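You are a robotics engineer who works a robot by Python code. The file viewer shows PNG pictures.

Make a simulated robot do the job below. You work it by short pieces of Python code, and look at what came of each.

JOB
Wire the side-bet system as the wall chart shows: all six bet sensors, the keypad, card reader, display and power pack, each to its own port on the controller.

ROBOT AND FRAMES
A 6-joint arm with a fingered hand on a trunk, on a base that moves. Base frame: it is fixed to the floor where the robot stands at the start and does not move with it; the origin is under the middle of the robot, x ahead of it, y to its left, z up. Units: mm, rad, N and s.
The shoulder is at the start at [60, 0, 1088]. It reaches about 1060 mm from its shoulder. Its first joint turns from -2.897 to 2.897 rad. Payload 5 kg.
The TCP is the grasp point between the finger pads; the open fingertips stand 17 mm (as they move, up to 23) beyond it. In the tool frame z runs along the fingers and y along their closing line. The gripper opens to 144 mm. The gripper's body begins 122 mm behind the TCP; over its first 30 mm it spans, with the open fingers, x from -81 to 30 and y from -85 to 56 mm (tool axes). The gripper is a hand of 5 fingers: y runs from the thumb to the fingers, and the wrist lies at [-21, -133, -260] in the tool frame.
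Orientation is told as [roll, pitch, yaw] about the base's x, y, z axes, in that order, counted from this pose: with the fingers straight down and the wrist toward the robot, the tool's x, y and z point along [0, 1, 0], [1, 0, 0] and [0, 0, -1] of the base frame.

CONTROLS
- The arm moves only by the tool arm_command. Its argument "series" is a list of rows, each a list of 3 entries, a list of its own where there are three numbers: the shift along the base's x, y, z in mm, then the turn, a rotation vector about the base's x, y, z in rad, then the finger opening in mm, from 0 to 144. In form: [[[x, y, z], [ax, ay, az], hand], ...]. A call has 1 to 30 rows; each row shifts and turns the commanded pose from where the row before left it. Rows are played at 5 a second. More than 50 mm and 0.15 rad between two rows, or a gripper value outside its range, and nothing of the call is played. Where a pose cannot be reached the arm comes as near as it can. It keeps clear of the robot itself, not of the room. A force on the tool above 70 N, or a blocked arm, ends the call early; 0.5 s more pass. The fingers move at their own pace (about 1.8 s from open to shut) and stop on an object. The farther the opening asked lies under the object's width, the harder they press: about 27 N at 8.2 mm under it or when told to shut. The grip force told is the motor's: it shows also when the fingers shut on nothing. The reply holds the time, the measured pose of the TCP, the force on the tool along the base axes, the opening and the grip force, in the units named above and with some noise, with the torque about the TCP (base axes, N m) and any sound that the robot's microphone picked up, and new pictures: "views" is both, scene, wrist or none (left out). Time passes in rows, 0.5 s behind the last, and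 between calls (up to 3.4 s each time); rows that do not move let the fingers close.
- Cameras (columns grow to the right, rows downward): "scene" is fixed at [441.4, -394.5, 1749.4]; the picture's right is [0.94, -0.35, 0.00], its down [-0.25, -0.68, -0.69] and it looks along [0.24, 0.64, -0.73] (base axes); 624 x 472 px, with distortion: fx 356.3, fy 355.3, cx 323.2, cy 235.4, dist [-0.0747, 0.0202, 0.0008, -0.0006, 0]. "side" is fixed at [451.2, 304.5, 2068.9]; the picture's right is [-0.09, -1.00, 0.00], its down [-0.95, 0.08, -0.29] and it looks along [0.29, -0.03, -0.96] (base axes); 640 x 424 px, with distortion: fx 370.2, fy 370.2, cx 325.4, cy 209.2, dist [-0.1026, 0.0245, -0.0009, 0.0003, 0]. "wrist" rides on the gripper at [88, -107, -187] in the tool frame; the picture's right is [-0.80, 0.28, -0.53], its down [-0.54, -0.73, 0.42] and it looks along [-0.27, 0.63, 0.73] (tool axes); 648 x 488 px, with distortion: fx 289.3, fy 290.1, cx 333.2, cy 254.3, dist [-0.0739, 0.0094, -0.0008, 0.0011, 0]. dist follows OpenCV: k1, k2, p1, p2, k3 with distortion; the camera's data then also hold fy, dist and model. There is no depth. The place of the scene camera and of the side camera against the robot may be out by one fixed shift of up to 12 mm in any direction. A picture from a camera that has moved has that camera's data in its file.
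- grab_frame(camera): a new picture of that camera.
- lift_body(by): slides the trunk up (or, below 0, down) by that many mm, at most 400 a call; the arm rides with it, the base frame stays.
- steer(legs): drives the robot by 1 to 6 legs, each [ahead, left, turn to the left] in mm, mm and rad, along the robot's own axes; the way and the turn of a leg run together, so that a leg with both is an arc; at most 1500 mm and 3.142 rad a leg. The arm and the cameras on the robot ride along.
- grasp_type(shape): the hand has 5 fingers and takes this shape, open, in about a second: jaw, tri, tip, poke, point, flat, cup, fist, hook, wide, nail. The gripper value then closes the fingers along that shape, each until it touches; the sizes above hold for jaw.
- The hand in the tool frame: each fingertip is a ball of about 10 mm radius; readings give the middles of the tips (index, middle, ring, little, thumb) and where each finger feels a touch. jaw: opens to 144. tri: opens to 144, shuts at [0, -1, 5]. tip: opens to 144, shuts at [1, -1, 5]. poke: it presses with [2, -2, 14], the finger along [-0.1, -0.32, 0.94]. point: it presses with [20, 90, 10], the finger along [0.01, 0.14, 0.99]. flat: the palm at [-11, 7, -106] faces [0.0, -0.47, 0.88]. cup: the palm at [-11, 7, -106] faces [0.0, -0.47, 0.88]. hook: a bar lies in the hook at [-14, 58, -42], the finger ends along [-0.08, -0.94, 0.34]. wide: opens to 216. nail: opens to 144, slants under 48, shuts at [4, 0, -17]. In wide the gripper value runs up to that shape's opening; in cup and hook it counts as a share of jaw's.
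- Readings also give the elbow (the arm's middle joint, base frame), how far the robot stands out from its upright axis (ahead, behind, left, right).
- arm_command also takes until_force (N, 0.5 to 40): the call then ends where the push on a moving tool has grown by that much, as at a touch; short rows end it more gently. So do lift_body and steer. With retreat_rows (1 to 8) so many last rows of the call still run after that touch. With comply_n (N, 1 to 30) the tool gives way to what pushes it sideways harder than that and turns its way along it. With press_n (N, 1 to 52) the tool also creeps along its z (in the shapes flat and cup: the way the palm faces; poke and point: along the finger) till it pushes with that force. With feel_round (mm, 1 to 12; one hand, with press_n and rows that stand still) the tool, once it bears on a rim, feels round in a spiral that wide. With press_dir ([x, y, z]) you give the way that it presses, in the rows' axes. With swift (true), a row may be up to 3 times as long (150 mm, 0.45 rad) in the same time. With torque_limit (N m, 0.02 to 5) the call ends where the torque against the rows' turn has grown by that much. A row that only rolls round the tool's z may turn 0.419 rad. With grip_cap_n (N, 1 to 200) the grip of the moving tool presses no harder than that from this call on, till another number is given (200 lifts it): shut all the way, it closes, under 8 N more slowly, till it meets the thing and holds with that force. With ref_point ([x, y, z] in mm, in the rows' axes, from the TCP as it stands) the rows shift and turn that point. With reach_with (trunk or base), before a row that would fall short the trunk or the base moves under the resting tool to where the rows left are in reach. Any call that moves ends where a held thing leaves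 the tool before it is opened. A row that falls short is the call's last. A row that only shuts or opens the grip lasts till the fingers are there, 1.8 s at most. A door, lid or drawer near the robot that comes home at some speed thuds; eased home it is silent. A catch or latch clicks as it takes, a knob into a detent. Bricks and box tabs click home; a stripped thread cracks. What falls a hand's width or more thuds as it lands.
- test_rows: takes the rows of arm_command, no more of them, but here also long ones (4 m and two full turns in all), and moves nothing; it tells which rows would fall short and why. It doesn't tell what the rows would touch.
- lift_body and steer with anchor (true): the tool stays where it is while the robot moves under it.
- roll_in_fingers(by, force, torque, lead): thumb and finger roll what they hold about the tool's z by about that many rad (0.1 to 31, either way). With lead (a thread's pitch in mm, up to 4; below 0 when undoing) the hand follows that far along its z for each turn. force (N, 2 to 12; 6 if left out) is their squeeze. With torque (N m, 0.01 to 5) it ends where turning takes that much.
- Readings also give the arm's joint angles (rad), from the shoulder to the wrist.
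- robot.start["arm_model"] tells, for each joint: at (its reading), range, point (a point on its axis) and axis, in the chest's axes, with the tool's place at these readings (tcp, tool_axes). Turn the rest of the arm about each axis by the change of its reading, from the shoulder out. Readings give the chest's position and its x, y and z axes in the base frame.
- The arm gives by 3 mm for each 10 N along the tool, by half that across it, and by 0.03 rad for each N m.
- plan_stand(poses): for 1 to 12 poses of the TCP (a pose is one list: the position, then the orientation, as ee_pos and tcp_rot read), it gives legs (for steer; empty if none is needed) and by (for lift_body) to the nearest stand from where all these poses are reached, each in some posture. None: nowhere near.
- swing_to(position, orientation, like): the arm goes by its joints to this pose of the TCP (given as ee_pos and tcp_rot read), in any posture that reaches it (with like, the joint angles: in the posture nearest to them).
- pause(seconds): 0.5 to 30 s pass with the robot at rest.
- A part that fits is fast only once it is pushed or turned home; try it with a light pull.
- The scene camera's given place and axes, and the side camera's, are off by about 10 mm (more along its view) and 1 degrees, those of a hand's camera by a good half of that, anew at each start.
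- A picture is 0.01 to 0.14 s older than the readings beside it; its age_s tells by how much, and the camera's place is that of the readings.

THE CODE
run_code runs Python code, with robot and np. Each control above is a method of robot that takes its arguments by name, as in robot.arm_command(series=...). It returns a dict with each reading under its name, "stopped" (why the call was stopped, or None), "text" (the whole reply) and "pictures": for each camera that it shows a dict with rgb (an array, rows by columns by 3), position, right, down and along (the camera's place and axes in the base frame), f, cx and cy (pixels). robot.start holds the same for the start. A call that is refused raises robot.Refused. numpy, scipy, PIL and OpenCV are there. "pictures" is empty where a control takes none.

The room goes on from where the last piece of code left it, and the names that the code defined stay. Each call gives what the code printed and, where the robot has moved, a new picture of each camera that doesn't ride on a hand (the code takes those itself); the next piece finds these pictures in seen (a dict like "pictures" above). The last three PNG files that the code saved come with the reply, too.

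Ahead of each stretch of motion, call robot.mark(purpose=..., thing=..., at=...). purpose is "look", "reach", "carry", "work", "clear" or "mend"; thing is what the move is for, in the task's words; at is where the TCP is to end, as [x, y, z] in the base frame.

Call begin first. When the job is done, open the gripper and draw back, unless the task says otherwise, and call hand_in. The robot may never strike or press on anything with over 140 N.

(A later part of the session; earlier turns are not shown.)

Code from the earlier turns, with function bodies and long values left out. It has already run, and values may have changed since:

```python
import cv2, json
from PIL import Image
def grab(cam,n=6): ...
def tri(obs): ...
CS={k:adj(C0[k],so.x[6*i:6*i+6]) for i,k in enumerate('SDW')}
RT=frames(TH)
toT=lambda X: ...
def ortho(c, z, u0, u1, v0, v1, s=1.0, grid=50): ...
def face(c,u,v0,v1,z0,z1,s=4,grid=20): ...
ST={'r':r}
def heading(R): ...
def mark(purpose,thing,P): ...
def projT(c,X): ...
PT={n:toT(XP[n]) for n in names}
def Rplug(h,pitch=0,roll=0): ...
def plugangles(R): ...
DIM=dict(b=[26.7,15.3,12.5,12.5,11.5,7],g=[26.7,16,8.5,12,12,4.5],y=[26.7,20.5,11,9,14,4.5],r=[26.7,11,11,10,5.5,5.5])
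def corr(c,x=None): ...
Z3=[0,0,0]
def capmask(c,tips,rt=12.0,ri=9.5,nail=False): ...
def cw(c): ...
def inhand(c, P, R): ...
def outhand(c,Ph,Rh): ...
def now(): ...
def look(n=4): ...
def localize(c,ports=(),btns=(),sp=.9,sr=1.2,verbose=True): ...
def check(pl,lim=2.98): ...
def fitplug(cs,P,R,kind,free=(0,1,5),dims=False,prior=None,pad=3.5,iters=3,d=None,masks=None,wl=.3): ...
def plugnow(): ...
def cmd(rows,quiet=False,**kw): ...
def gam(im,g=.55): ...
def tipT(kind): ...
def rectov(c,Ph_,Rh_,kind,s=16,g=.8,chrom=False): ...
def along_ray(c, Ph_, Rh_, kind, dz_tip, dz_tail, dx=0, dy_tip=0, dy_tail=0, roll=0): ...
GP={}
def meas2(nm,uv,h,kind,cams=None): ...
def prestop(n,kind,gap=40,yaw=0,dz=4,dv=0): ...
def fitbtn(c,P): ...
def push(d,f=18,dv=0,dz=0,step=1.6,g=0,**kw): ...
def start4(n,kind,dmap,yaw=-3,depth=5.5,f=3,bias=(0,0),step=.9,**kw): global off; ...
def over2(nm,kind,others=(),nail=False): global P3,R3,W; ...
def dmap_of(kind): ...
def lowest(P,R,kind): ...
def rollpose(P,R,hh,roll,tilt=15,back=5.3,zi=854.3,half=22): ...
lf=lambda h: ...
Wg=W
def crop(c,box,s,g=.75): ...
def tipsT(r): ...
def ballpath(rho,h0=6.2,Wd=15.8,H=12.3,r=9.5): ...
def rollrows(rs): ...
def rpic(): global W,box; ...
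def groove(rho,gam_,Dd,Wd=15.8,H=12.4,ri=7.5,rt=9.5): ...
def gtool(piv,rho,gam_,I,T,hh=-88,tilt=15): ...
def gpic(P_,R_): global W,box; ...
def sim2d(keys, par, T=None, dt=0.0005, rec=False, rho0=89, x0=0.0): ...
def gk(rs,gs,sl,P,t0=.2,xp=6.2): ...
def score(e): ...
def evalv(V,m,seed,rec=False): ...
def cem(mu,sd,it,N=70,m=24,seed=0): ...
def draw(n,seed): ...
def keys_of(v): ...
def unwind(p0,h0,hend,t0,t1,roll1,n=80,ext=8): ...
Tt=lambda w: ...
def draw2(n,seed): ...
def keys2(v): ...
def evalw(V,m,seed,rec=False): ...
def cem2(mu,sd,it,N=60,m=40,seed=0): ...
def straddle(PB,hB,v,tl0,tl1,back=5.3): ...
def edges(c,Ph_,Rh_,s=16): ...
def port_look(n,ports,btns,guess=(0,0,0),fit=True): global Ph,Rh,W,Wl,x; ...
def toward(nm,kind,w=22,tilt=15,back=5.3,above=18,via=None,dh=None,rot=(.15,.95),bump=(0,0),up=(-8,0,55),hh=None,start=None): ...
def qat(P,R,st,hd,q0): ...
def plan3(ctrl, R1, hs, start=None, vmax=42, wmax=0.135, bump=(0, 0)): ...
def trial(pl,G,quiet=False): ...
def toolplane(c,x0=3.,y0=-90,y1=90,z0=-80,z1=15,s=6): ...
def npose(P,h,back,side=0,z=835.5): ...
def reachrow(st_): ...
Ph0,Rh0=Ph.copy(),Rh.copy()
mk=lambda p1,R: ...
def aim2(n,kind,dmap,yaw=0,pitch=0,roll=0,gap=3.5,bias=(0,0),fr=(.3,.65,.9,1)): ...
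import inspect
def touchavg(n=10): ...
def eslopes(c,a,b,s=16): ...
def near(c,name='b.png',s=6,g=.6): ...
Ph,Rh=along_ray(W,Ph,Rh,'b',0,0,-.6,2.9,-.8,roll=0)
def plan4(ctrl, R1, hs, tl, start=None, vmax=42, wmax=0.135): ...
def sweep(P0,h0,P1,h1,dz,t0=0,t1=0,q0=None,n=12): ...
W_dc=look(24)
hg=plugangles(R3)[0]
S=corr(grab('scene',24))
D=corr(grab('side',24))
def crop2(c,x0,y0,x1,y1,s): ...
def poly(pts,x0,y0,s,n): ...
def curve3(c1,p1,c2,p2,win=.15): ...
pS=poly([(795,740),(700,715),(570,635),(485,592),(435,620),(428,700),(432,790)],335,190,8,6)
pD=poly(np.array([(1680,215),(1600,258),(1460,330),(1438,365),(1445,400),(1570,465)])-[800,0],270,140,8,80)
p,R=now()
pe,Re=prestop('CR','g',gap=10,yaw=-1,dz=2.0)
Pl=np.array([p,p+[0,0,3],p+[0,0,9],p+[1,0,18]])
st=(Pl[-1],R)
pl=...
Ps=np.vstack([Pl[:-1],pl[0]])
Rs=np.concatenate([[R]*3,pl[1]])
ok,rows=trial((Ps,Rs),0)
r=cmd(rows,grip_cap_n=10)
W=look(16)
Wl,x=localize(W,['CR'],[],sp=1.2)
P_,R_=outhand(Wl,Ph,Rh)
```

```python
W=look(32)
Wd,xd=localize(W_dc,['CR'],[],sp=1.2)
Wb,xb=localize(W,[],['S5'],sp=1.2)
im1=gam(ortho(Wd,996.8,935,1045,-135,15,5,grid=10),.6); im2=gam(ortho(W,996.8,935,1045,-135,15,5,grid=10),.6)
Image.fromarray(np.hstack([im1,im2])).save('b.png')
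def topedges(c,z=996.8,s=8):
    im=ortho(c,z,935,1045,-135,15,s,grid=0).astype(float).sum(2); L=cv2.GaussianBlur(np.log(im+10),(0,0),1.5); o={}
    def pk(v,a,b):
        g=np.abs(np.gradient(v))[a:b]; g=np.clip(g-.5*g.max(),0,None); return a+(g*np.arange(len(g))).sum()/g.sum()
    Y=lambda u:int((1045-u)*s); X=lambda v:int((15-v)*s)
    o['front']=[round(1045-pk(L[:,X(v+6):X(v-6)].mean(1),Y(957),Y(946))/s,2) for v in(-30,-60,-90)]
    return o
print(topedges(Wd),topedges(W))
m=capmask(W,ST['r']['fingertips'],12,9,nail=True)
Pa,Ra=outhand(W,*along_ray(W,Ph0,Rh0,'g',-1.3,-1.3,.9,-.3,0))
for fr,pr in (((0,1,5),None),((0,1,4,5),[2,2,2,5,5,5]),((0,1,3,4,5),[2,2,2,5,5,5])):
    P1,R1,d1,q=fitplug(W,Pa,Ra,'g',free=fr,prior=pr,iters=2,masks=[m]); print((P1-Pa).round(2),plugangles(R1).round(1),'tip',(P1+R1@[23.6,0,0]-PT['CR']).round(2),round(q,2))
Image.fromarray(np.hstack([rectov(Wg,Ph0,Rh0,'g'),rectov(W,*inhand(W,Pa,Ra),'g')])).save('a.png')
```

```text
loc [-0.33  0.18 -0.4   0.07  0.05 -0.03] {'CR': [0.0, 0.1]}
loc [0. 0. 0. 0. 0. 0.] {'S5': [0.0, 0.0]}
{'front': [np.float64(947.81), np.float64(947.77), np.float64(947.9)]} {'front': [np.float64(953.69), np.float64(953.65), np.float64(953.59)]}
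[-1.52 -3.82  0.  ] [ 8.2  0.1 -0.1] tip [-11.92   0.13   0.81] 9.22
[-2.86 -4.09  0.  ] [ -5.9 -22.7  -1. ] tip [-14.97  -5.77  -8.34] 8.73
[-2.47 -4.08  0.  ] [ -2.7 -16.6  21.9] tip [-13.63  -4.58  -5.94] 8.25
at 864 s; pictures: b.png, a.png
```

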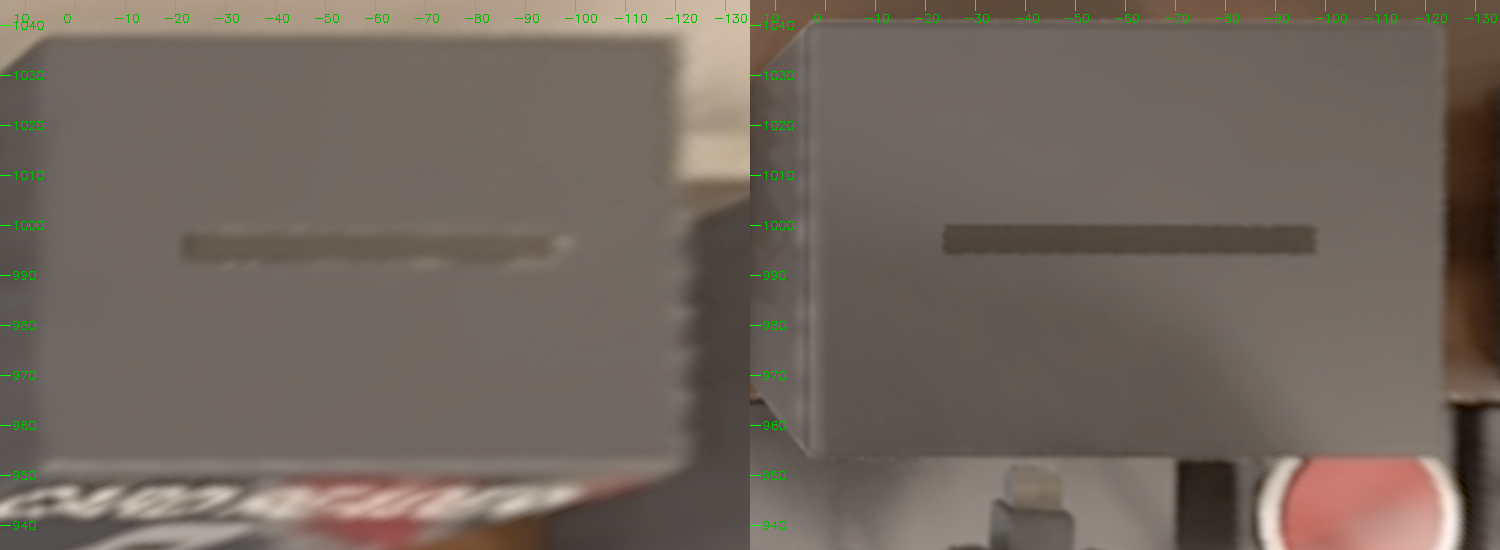

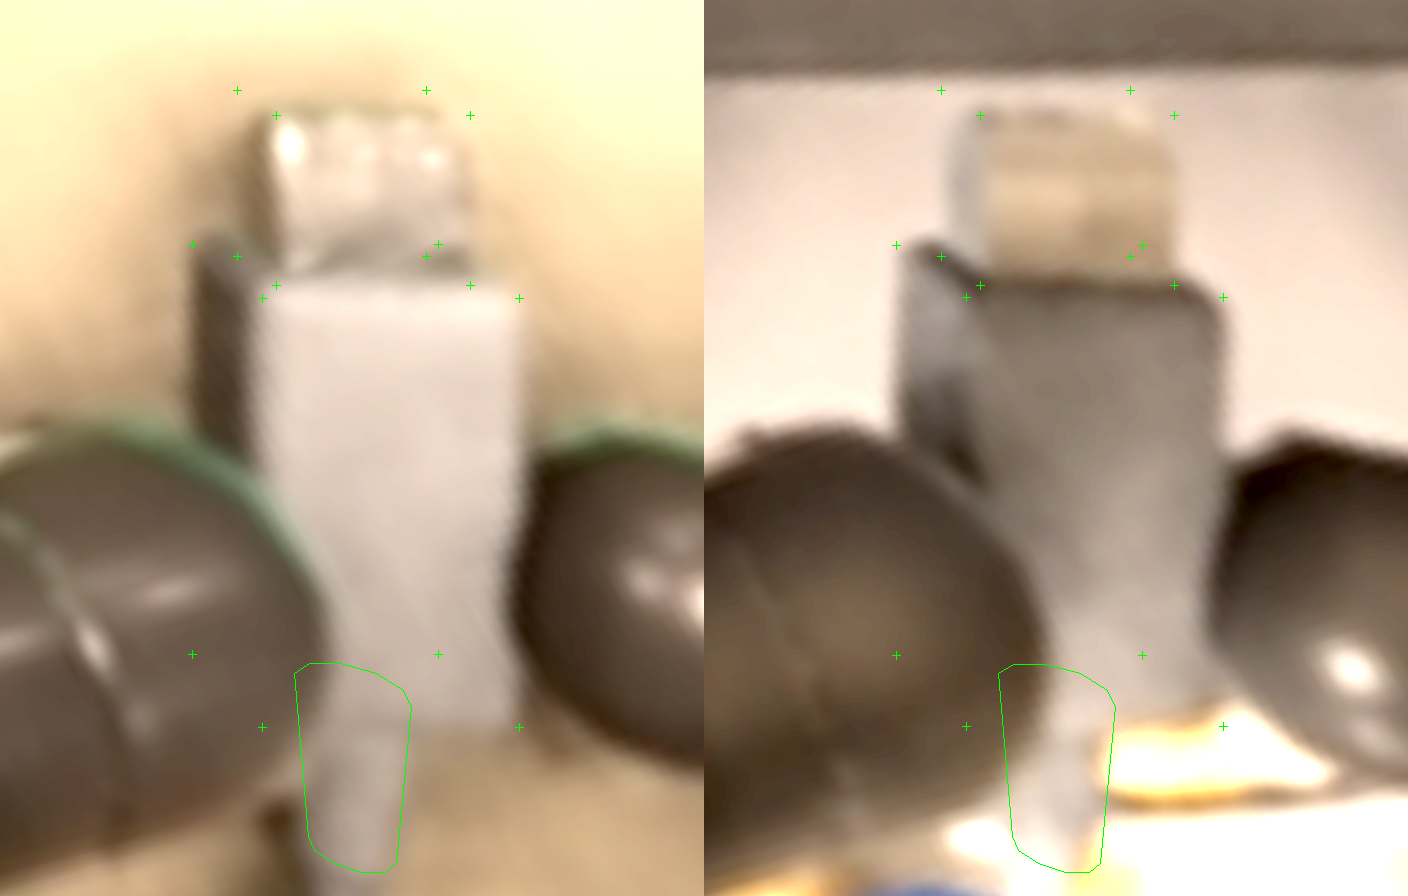

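```python
print(type(CS), (list(CS.keys()) if isinstance(CS,dict) else len(CS)))
cands={k:v for k,v in list(globals().items()) if isinstance(v,dict) and 'rgb' in v and 'position' in v and v.get('f',999)<300}
if isinstance(CS,dict): cands.update({'CS_'+str(k):v for k,v in CS.items() if isinstance(v,dict) and 'rgb' in v})
for k,v in cands.items():
    try:
        uv=projT(v,PT['CR']); print(k,(RT@v['position']).round(0),np.round(uv).tolist(),'raw' in v)
    except Exception as e: print(k,'err',e)
print({k:np.round(v,1).tolist() for k,v in PT.items()}); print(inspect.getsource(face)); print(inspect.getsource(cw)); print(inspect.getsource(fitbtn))
```

```text
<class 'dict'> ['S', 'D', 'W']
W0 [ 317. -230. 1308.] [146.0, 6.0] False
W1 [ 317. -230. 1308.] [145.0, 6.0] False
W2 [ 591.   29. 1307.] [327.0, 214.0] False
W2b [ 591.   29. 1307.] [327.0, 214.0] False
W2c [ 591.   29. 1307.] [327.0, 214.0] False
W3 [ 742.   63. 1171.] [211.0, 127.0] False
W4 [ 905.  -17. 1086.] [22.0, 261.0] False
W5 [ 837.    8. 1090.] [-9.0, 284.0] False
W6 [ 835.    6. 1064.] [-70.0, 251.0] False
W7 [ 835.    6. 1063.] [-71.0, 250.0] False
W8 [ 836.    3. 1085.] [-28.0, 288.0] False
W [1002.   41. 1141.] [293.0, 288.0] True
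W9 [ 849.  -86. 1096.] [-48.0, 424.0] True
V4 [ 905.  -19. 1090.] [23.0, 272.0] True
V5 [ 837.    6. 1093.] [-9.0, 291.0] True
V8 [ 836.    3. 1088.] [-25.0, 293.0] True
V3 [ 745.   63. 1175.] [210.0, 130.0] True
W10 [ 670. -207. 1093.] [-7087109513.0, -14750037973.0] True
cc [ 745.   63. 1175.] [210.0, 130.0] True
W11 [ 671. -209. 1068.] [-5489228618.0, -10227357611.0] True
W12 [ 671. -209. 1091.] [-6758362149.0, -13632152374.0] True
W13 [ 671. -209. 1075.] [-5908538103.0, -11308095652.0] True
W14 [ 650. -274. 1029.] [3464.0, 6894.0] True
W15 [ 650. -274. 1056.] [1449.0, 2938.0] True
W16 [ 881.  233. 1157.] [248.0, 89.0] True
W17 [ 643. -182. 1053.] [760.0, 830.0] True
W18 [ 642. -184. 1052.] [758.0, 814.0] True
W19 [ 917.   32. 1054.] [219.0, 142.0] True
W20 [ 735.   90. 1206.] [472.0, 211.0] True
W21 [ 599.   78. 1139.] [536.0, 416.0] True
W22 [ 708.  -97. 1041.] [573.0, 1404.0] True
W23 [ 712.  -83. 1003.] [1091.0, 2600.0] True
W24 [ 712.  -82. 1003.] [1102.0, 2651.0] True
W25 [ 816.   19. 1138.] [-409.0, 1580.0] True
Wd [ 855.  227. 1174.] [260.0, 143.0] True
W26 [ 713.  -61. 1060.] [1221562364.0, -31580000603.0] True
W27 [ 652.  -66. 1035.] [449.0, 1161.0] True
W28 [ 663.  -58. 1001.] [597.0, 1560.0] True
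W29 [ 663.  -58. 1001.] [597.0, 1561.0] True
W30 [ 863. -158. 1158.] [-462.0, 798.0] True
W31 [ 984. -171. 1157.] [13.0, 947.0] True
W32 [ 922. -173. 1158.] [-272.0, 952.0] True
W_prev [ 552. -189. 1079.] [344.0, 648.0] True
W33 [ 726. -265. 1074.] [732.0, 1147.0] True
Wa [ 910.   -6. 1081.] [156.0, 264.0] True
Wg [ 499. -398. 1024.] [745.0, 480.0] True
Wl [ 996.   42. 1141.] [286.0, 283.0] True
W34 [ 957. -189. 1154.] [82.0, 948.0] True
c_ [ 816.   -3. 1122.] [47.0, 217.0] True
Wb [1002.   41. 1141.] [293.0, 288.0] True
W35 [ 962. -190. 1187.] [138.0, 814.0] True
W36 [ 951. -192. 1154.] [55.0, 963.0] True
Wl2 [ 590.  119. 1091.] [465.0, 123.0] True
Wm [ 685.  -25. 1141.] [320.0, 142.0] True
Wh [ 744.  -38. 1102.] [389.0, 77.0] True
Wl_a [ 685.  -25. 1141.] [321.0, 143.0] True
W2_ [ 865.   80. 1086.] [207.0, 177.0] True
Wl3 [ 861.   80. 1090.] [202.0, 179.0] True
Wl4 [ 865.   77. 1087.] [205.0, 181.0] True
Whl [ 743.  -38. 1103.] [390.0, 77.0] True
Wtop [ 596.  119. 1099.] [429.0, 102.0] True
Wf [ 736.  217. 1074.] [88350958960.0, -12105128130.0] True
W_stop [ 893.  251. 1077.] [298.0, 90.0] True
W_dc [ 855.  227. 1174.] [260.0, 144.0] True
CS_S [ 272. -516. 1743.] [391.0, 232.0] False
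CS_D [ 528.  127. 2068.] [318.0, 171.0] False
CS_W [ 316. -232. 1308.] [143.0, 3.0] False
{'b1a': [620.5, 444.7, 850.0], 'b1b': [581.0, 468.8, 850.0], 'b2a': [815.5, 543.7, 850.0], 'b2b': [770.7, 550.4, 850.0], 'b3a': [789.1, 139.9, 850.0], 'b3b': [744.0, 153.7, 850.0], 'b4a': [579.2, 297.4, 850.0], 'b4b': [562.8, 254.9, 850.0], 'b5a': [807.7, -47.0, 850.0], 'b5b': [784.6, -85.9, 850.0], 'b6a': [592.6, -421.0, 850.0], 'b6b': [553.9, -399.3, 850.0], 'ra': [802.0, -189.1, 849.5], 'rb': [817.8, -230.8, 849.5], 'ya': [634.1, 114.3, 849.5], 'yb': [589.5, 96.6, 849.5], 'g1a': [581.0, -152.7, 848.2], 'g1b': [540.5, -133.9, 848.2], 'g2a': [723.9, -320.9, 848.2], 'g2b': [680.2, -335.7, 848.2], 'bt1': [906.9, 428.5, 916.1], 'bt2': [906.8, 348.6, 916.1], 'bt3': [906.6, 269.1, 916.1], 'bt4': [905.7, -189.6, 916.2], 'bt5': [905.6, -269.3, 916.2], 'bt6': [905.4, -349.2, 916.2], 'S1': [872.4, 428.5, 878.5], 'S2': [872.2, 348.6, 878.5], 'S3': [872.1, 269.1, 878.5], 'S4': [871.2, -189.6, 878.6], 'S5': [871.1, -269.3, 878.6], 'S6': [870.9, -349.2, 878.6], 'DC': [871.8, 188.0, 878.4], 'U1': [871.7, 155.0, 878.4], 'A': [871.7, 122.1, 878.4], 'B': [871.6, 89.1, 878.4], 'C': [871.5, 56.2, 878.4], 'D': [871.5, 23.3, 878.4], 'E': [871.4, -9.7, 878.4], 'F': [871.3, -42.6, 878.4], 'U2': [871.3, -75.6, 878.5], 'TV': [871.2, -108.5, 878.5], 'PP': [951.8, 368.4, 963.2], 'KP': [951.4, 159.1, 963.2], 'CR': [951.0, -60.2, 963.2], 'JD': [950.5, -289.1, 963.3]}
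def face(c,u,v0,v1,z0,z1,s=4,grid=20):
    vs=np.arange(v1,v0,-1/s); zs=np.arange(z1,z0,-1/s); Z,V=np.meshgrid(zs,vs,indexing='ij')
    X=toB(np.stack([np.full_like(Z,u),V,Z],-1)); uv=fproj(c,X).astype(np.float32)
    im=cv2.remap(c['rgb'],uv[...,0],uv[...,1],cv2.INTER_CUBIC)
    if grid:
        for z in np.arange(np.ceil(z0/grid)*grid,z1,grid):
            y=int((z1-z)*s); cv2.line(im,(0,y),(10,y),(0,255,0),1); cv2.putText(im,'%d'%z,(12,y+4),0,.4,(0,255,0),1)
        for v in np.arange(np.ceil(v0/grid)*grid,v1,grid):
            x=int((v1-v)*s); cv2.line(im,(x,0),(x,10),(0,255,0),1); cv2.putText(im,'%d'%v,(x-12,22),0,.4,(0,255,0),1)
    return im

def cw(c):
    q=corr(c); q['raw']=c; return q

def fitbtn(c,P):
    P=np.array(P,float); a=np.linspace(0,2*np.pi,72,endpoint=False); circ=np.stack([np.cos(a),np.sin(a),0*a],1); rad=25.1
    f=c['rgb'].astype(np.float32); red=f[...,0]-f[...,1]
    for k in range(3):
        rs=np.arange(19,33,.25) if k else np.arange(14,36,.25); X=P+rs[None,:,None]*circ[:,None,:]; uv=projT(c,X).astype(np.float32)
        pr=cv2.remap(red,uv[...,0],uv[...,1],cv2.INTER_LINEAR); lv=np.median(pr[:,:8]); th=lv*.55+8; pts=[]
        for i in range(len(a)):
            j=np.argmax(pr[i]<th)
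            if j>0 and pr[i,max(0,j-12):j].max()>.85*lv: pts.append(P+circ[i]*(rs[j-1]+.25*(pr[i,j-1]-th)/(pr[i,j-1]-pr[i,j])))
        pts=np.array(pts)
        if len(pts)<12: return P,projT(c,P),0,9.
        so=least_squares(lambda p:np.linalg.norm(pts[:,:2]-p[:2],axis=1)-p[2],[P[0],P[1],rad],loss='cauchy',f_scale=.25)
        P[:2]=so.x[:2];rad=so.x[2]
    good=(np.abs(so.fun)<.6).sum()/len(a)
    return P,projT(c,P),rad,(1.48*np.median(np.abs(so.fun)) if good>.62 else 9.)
at 864 s; pictures: none, as the robot has not moved
```

```python
Wb,xb=localize(W,[],['bt5'],sp=1.2); print(fitbtn(W,PT['bt5'])[::2],fitbtn(W,PT['bt4'])[::2],fitbtn(W,PT['bt6'])[::2],PT['bt5'],PT['bt4'])
ims=[]
for k in ('W19','Wl3','Wl_a','V3','Whl','Wd'):
    c=globals()[k]; im=gam(face(c,952.3,-135,15,925,1005,5,10),.6); cv2.putText(im,k,(650,390),0,.7,(0,255,255),2); ims.append(im)
Image.fromarray(np.vstack([np.hstack(ims[i:i+2]) for i in (0,2,4)])).save('a.png')
```

```text
loc [-0.23  0.14 -0.1   0.02  0.01 -0.05] {'bt5': [0.4, 1.1]}
(array([ 906.73, -271.08,  916.17]), np.float64(25.249739388374735)) (array([ 906.49, -189.35,  916.16]), np.float64(24.187561616045514)) (array([ 906.63, -349.86,  916.17]), np.float64(24.404388623075498)) [ 905.58 -269.33  916.17] [ 905.73 -189.64  916.16]
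at 864 s; pictures: a.png
```

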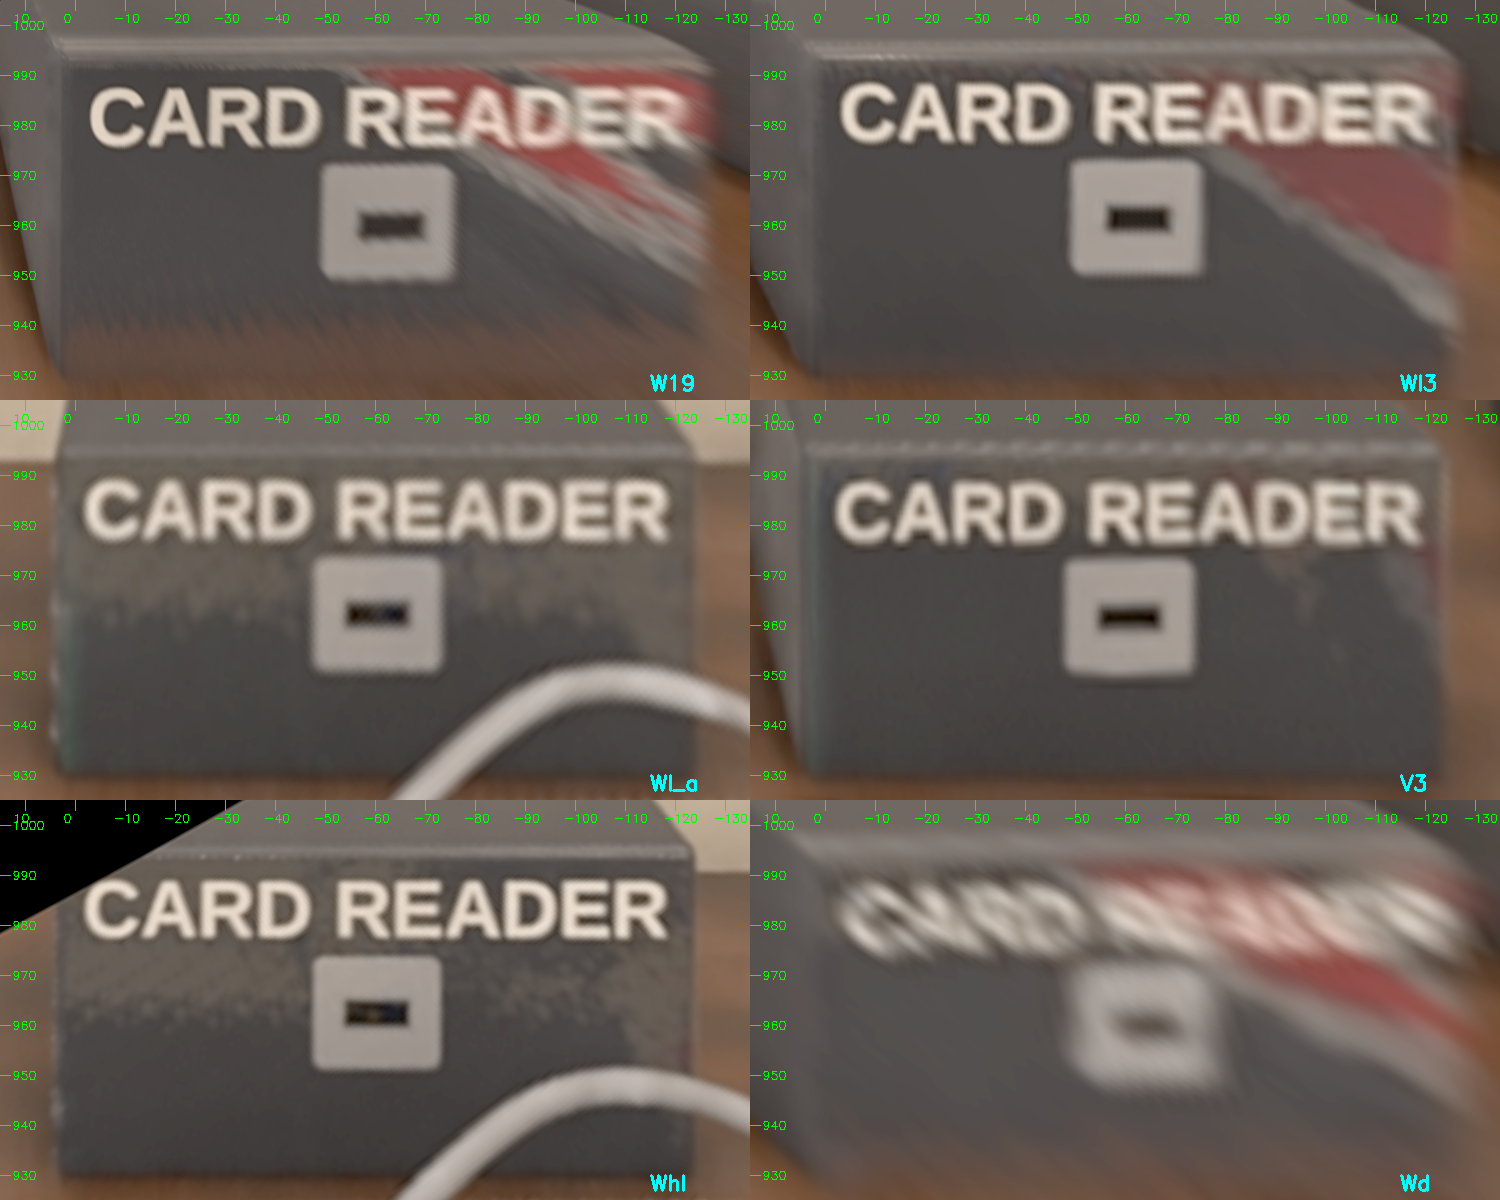

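```python
Ph,Rh=along_ray(W,Ph0,Rh0,'g',-1.0,-1.3,.9,-.35,.1); dm=np.array([-.8,.45,-.4])
print((tipT('g')+dm-PT['CR']).round(2),plugangles(plugnow()[1]).round(1))
mark('work','card reader plug into the card reader',now()[0]+[21,0,0])
r=start4('CR','g',dm,yaw=-.8,depth=6,f=3.5,grip_cap_n=10)
W=look(16); near(W); Image.fromarray(np.hstack([rectov(W,Ph,Rh,'g'),rectov(W,Ph,Rh,'g',chrom=True)])).save('a.png')
```

```text
[-10.91   0.65   0.72] [-1.1  0.5 -0. ]
   tip-port [-10.9   0.6   0.7] yaw -1.1 first step [ 7.91 -0.63 -0.72]
t 867.3 stop stopped in row 12: the force on the tool changed by as much as was asked; the commanded pose now lies on the row's line, as far along as the tool got | tcp [923.09 -61.22 950.23] h -2.57 z-axis [0.01 0.06] | [-0.5, 0.5, 0.1] [0.0, 0.0, 0.04] 11.3 10.3 q [ 0.19  0.62  1.23 -1.11  1.49  1.18]
    ['touch: [[2.3, 8.1, -14.8], -, -, -, [3.4, -8.8, -15.0]]', "joints allow a turn about the tool's z of: [0.698, -2.793]", "stopped in row 12: the force on the tool changed by as much as was asked; the commanded pose now lies on the row's line, as far along as the tool got"]
   rows 12 force [-0.3  0.6  0.1] tip-port [ 4.1 -0.6 -0.1] [3.9, 15.4, -15.9] [3.9, -17.8, -18.2]
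at 867 s; pictures: scene, side, b.png, a.png
```

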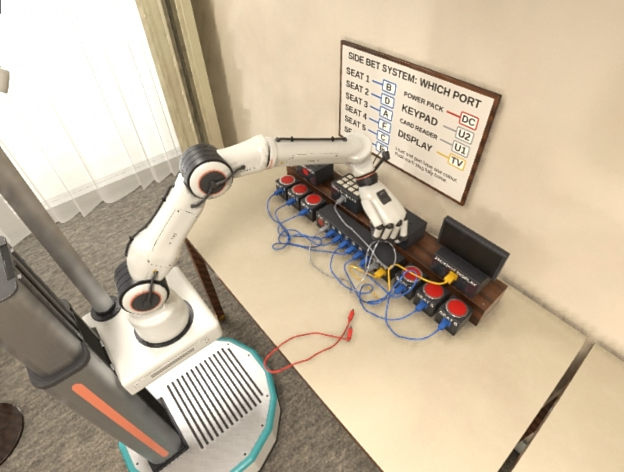

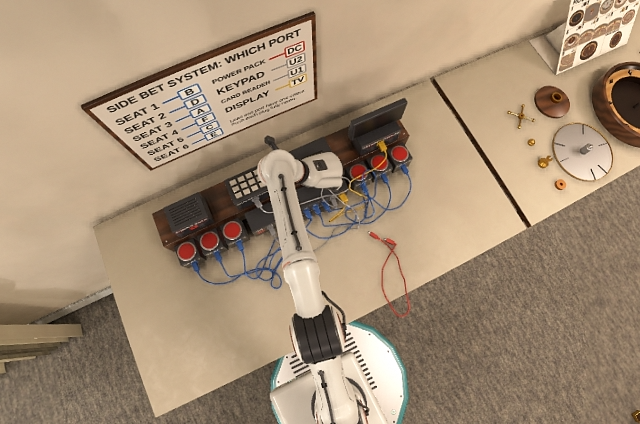

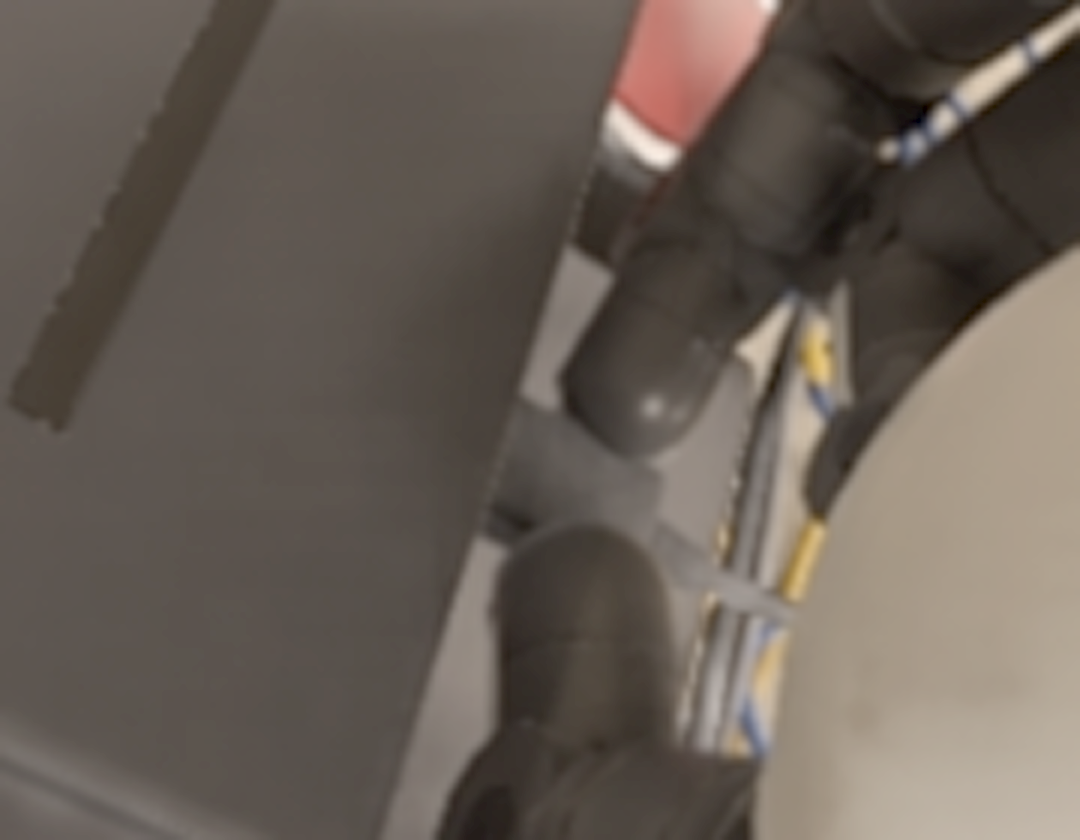

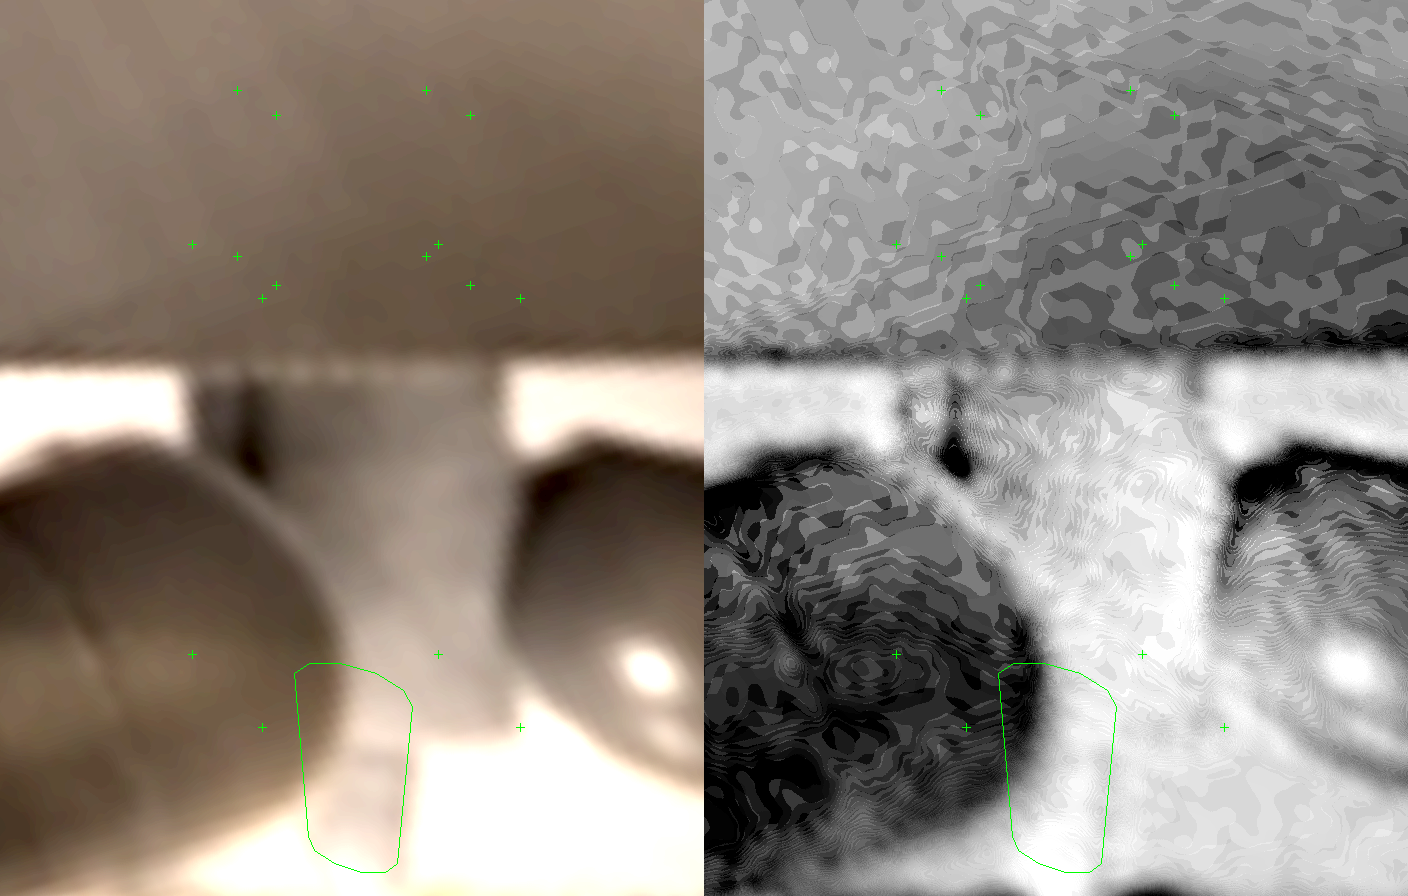

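```python
r=push(11,f=16,dv=.4,step=1.45,grip_cap_n=19)
W=look(10); near(W)
```

```text
t 869.4 stop None | tcp [933.64 -61.03 950.41] h -2.56 z-axis [0.02 0.06] | [-10.4, -4.1, 1.4] [0.05, -0.15, -0.01] 10.3 19.2 q [ 0.19  0.65  1.18 -1.11  1.51  1.17]
    ['touch: [[3.4, 8.4, -12.9], -, -, -, [1.3, -9.3, -14.4]]', "joints allow a turn about the tool's z of: [0.524, -2.793]", 'heard: snap']
   force [-11.2  -0.1   1.4] [4.4, 15.1, -15.6] [0.2, -16.9, -17.6] SNAP
at 869 s; pictures: scene, side, b.png
```

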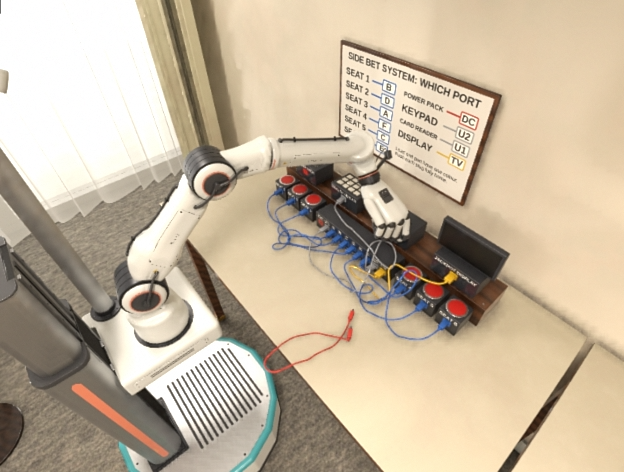

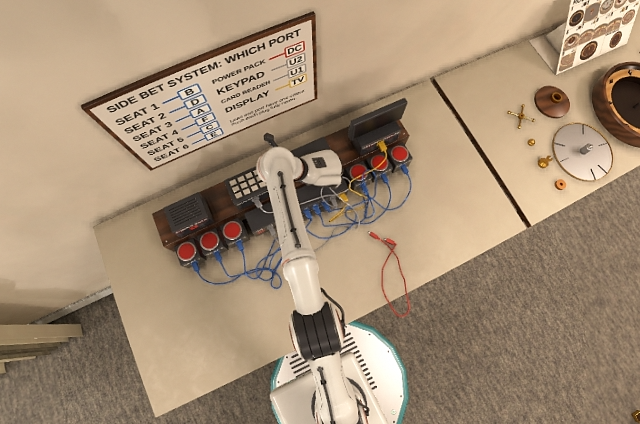

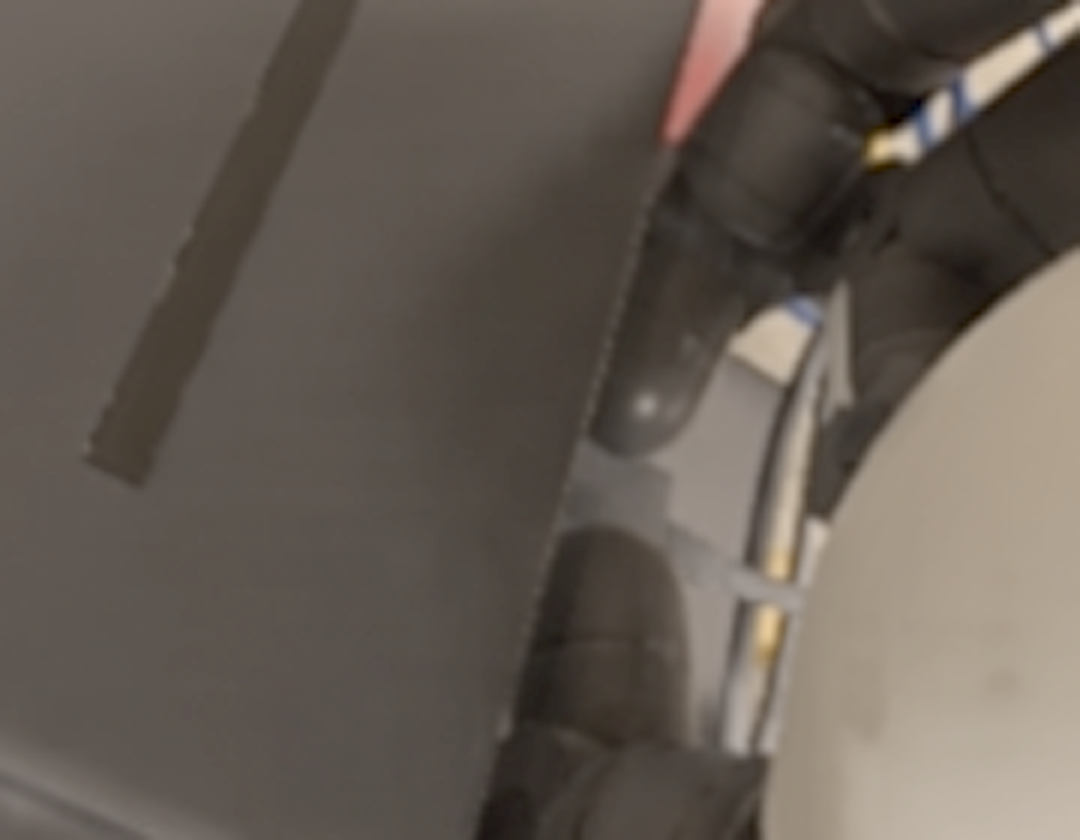

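```python
S=corr(grab('scene',32)); D=corr(grab('side',32))
Image.fromarray(np.hstack([gam(ortho(S,849,380,800,-290,-20,2.4),.9),gam(ortho(D,849,380,800,-290,-20,2.4),.9)])).save('a.png')
Image.fromarray(np.hstack([gam(ortho(S,849.5,600,750,-240,-110,5.5,10),.9),gam(ortho(D,849.5,600,750,-240,-110,5.5,10),.9)])).save('b.png')
print(DIM)
```

```text
{'b': [26.3, 15.4, 12, 12.5, 11.5, 7], 'g': [26.2, 15.7, 8.2, 10.5, 12, 4.5], 'y': [26.3, 20.3, 10.5, 9, 14, 4.5], 'r': [26.7, 11, 11, 10, 5.5, 5.5]}
at 869 s; pictures: a.png, b.png
```

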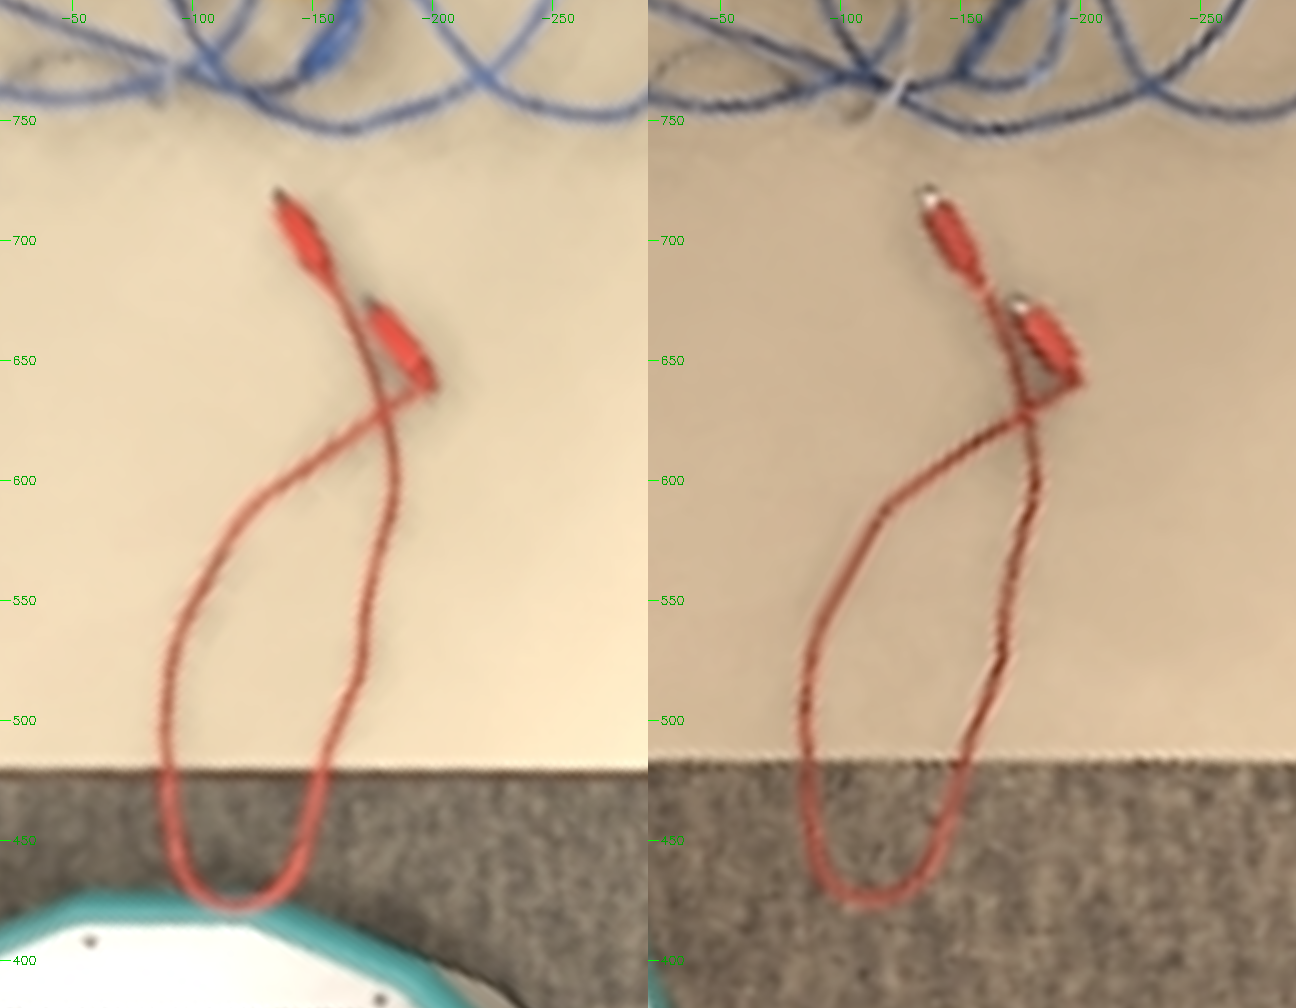

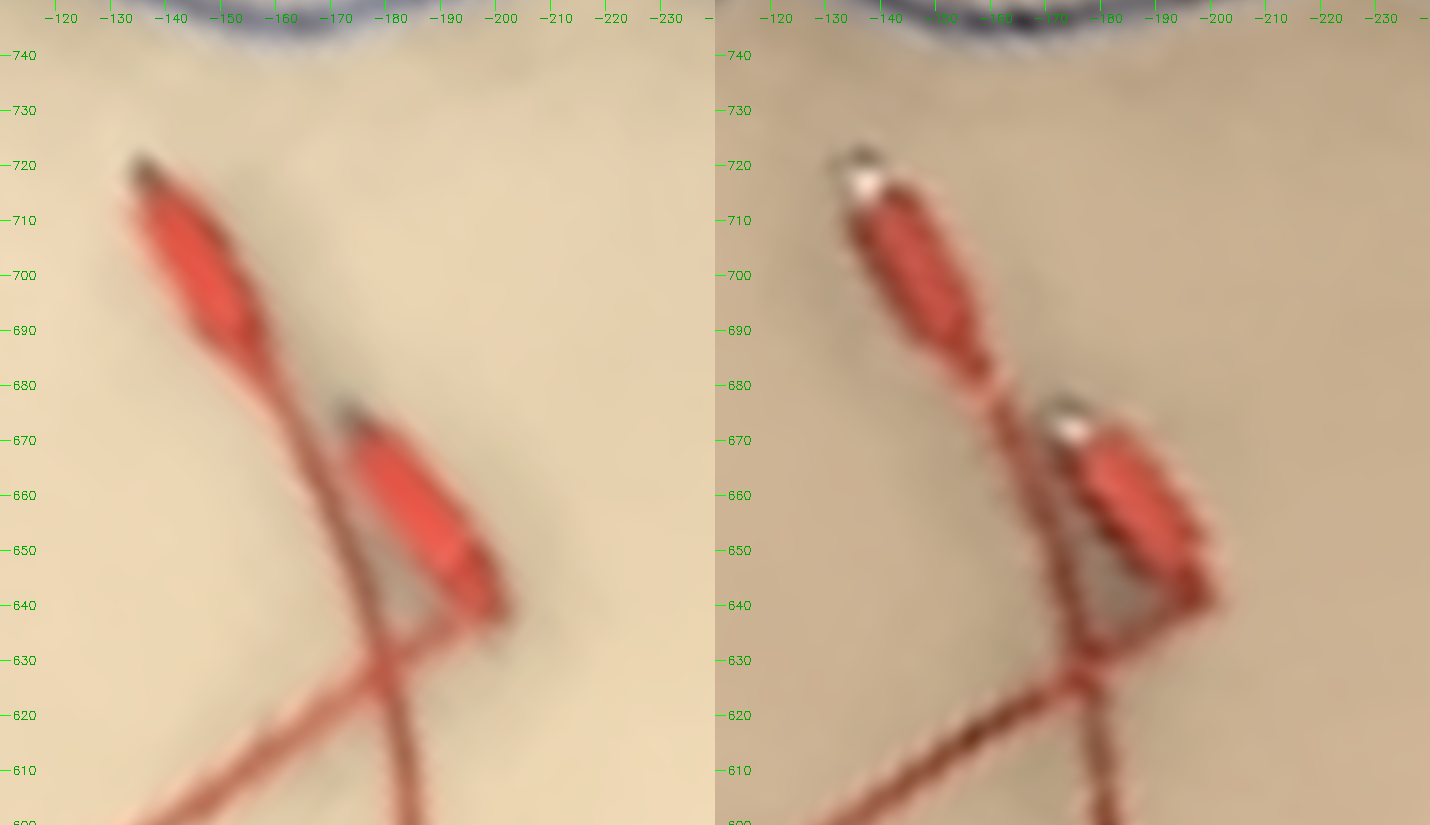

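```python
im=meas2('r1',(702,-146),29,'r'); im2=meas2('r2',(659,-185),36,'r'); Image.fromarray(np.vstack([im,im2])).save('a.png')
Image.fromarray(np.hstack([crop2(S,355,170,425,260,9),crop2(D,285,130,355,220,9)])).save('b.png')
for k in ('W_prev','W33','W17','W14','W10','W11','Wtop'):
    c=globals()[k]; print(k,[np.round(projT(c,PT[n])).tolist() for n in ('ra','rb')])
```

```text
r1 [ 698.  -148.3  849.8] [29.6 -0.   0. ] 1.0
r2 [ 658.1 -185.2  849.8] [36. -0.  0.] 1.66
W_prev [[243.0, 420.0], [199.0, 426.0]]
W33 [[252.0, 537.0], [177.0, 591.0]]
W17 [[273.0, 691.0], [205.0, 889.0]]
W14 [[293.0, 807.0], [163.0, 1030.0]]
W10 [[290.0, 767.0], [187.0, 896.0]]
W11 [[301.0, 817.0], [180.0, 988.0]]
Wtop [[488.0, 263.0], [507.0, 258.0]]
at 869 s; pictures: a.png, b.png
```

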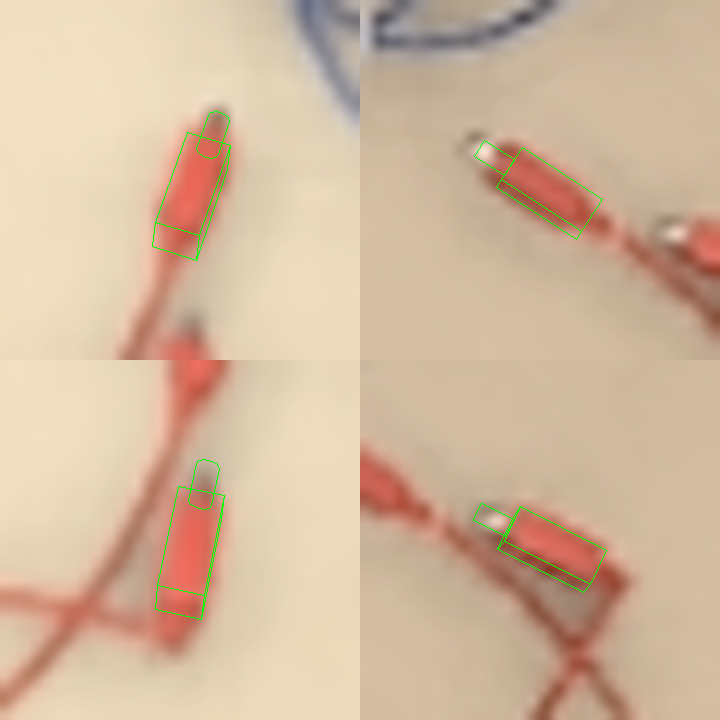

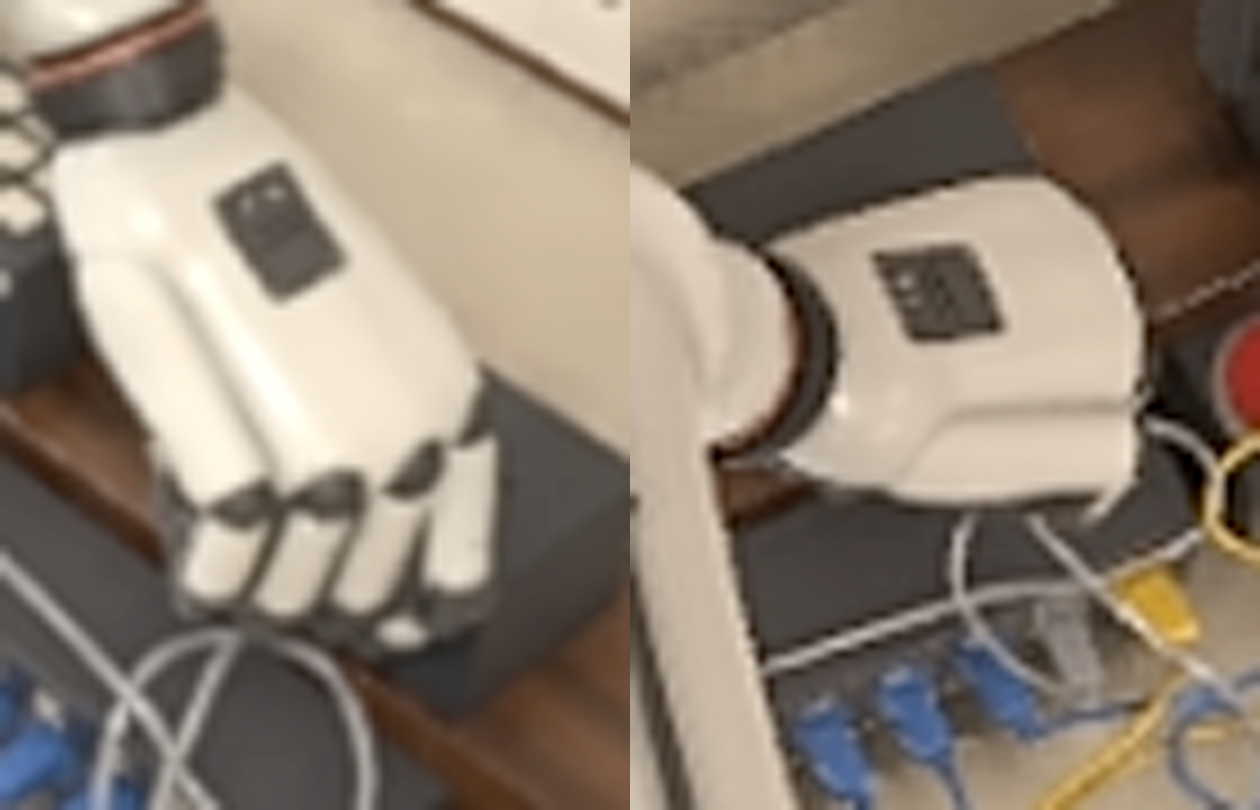

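```python
GP['r1']=(np.array([700.5,-146.9,849.5]),Rplug(29.6))
hr=29.6; pg,Rg=npose(GP['r1'][0],hr,5,0)
p,R=now(); p1=p+[-4.5,0,0]
Pl=np.array([p,p+[-2.6,0,0],p1,p1,p1+[-.5,0,4],p1+[-2,0,14]]); st=(Pl[-1],R)
pl=plan3([st[0]+[-8,0,55],[800,-110,1030],pg+[0,0,130],pg+[0,0,60],pg+[0,0,18]],Rg,[(0,heading(R)),(.15,0),(.7,27),(1,hr)],start=st); check(pl)
Ps=np.vstack([Pl[:-1],pl[0]]); Rs=np.concatenate([[R]*5,pl[1]]); print(Ps[5:].round(0))
G=[0,0,24,24]+[24]*3+list(np.linspace(24,24,len(Ps)-7))
ok,rows=trial((Ps,Rs),G)
if ok:
    mark('clear','seated card reader plug',p1); r=cmd(rows[:3],grip_cap_n=200)
    if r['gripper_width']<19: r=cmd([[Z3,Z3,24]])
    if r['gripper_width']>=19:
        mark('reach','power pack lead, first red plug',pg); r=cmd(rows[3:])
        over2('r1','r',nail=True); print(r['fingertips'])
```

```text
rows 10 maxerr 0.0 max dq 0.18 qmax [ 0.63  0.65  2.19 -0.79  1.54  1.17] qmin [ 0.19  0.05  1.18 -1.12  0.38  0.83] end [ 0.63  0.13  2.19 -0.96  0.38  1.09]
[[ 927.  -61.  964.]
 [ 921.  -63.  980.]
 [ 894.  -72.  997.]
 [ 856.  -87. 1003.]
 [ 817. -103.  998.]
 [ 780. -118.  985.]
 [ 746. -131.  964.]
 [ 718. -142.  936.]
 [ 699. -150.  899.]
 [ 694. -152.  868.]
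 [ 693. -152.  854.]]
   test: every row is in reach
t 870.5 stop None | tcp [929.66 -61.   950.61] h -2.51 z-axis [0.01 0.08] | [0.5, -1.0, 0.3] [0.0, -0.03, 0.0] 19.6 0.1 q [ 0.19  0.64  1.19 -1.11  1.51  1.17]
    ["joints allow a turn about the tool's z of: [0.524, -2.793]"]
t 874.0 stop None | tcp [ 694.26 -151.8   853.46] h 29.62 z-axis [-0.06  0.06] | [0.3, 0.2, 0.0] [0.04, 0.03, -0.01] 24.5 0.1 q [ 0.63  0.14  2.18 -0.95  0.39  1.07]
    ["joints allow a turn about the tool's z of: [3.491, 0.0]"]
over [ 701.9  -145.64  849.46] [29.51 -0.    0.  ] 0.94
[[3.8, 23.1, -15.0], [-12.7, -4.8, -67.6], [-35.5, -10.2, -78.2], [-51.9, -10.9, -87.5], [3.0, -23.1, -17.4]]
at 874 s; pictures: scene, side, c.png, a.png
```

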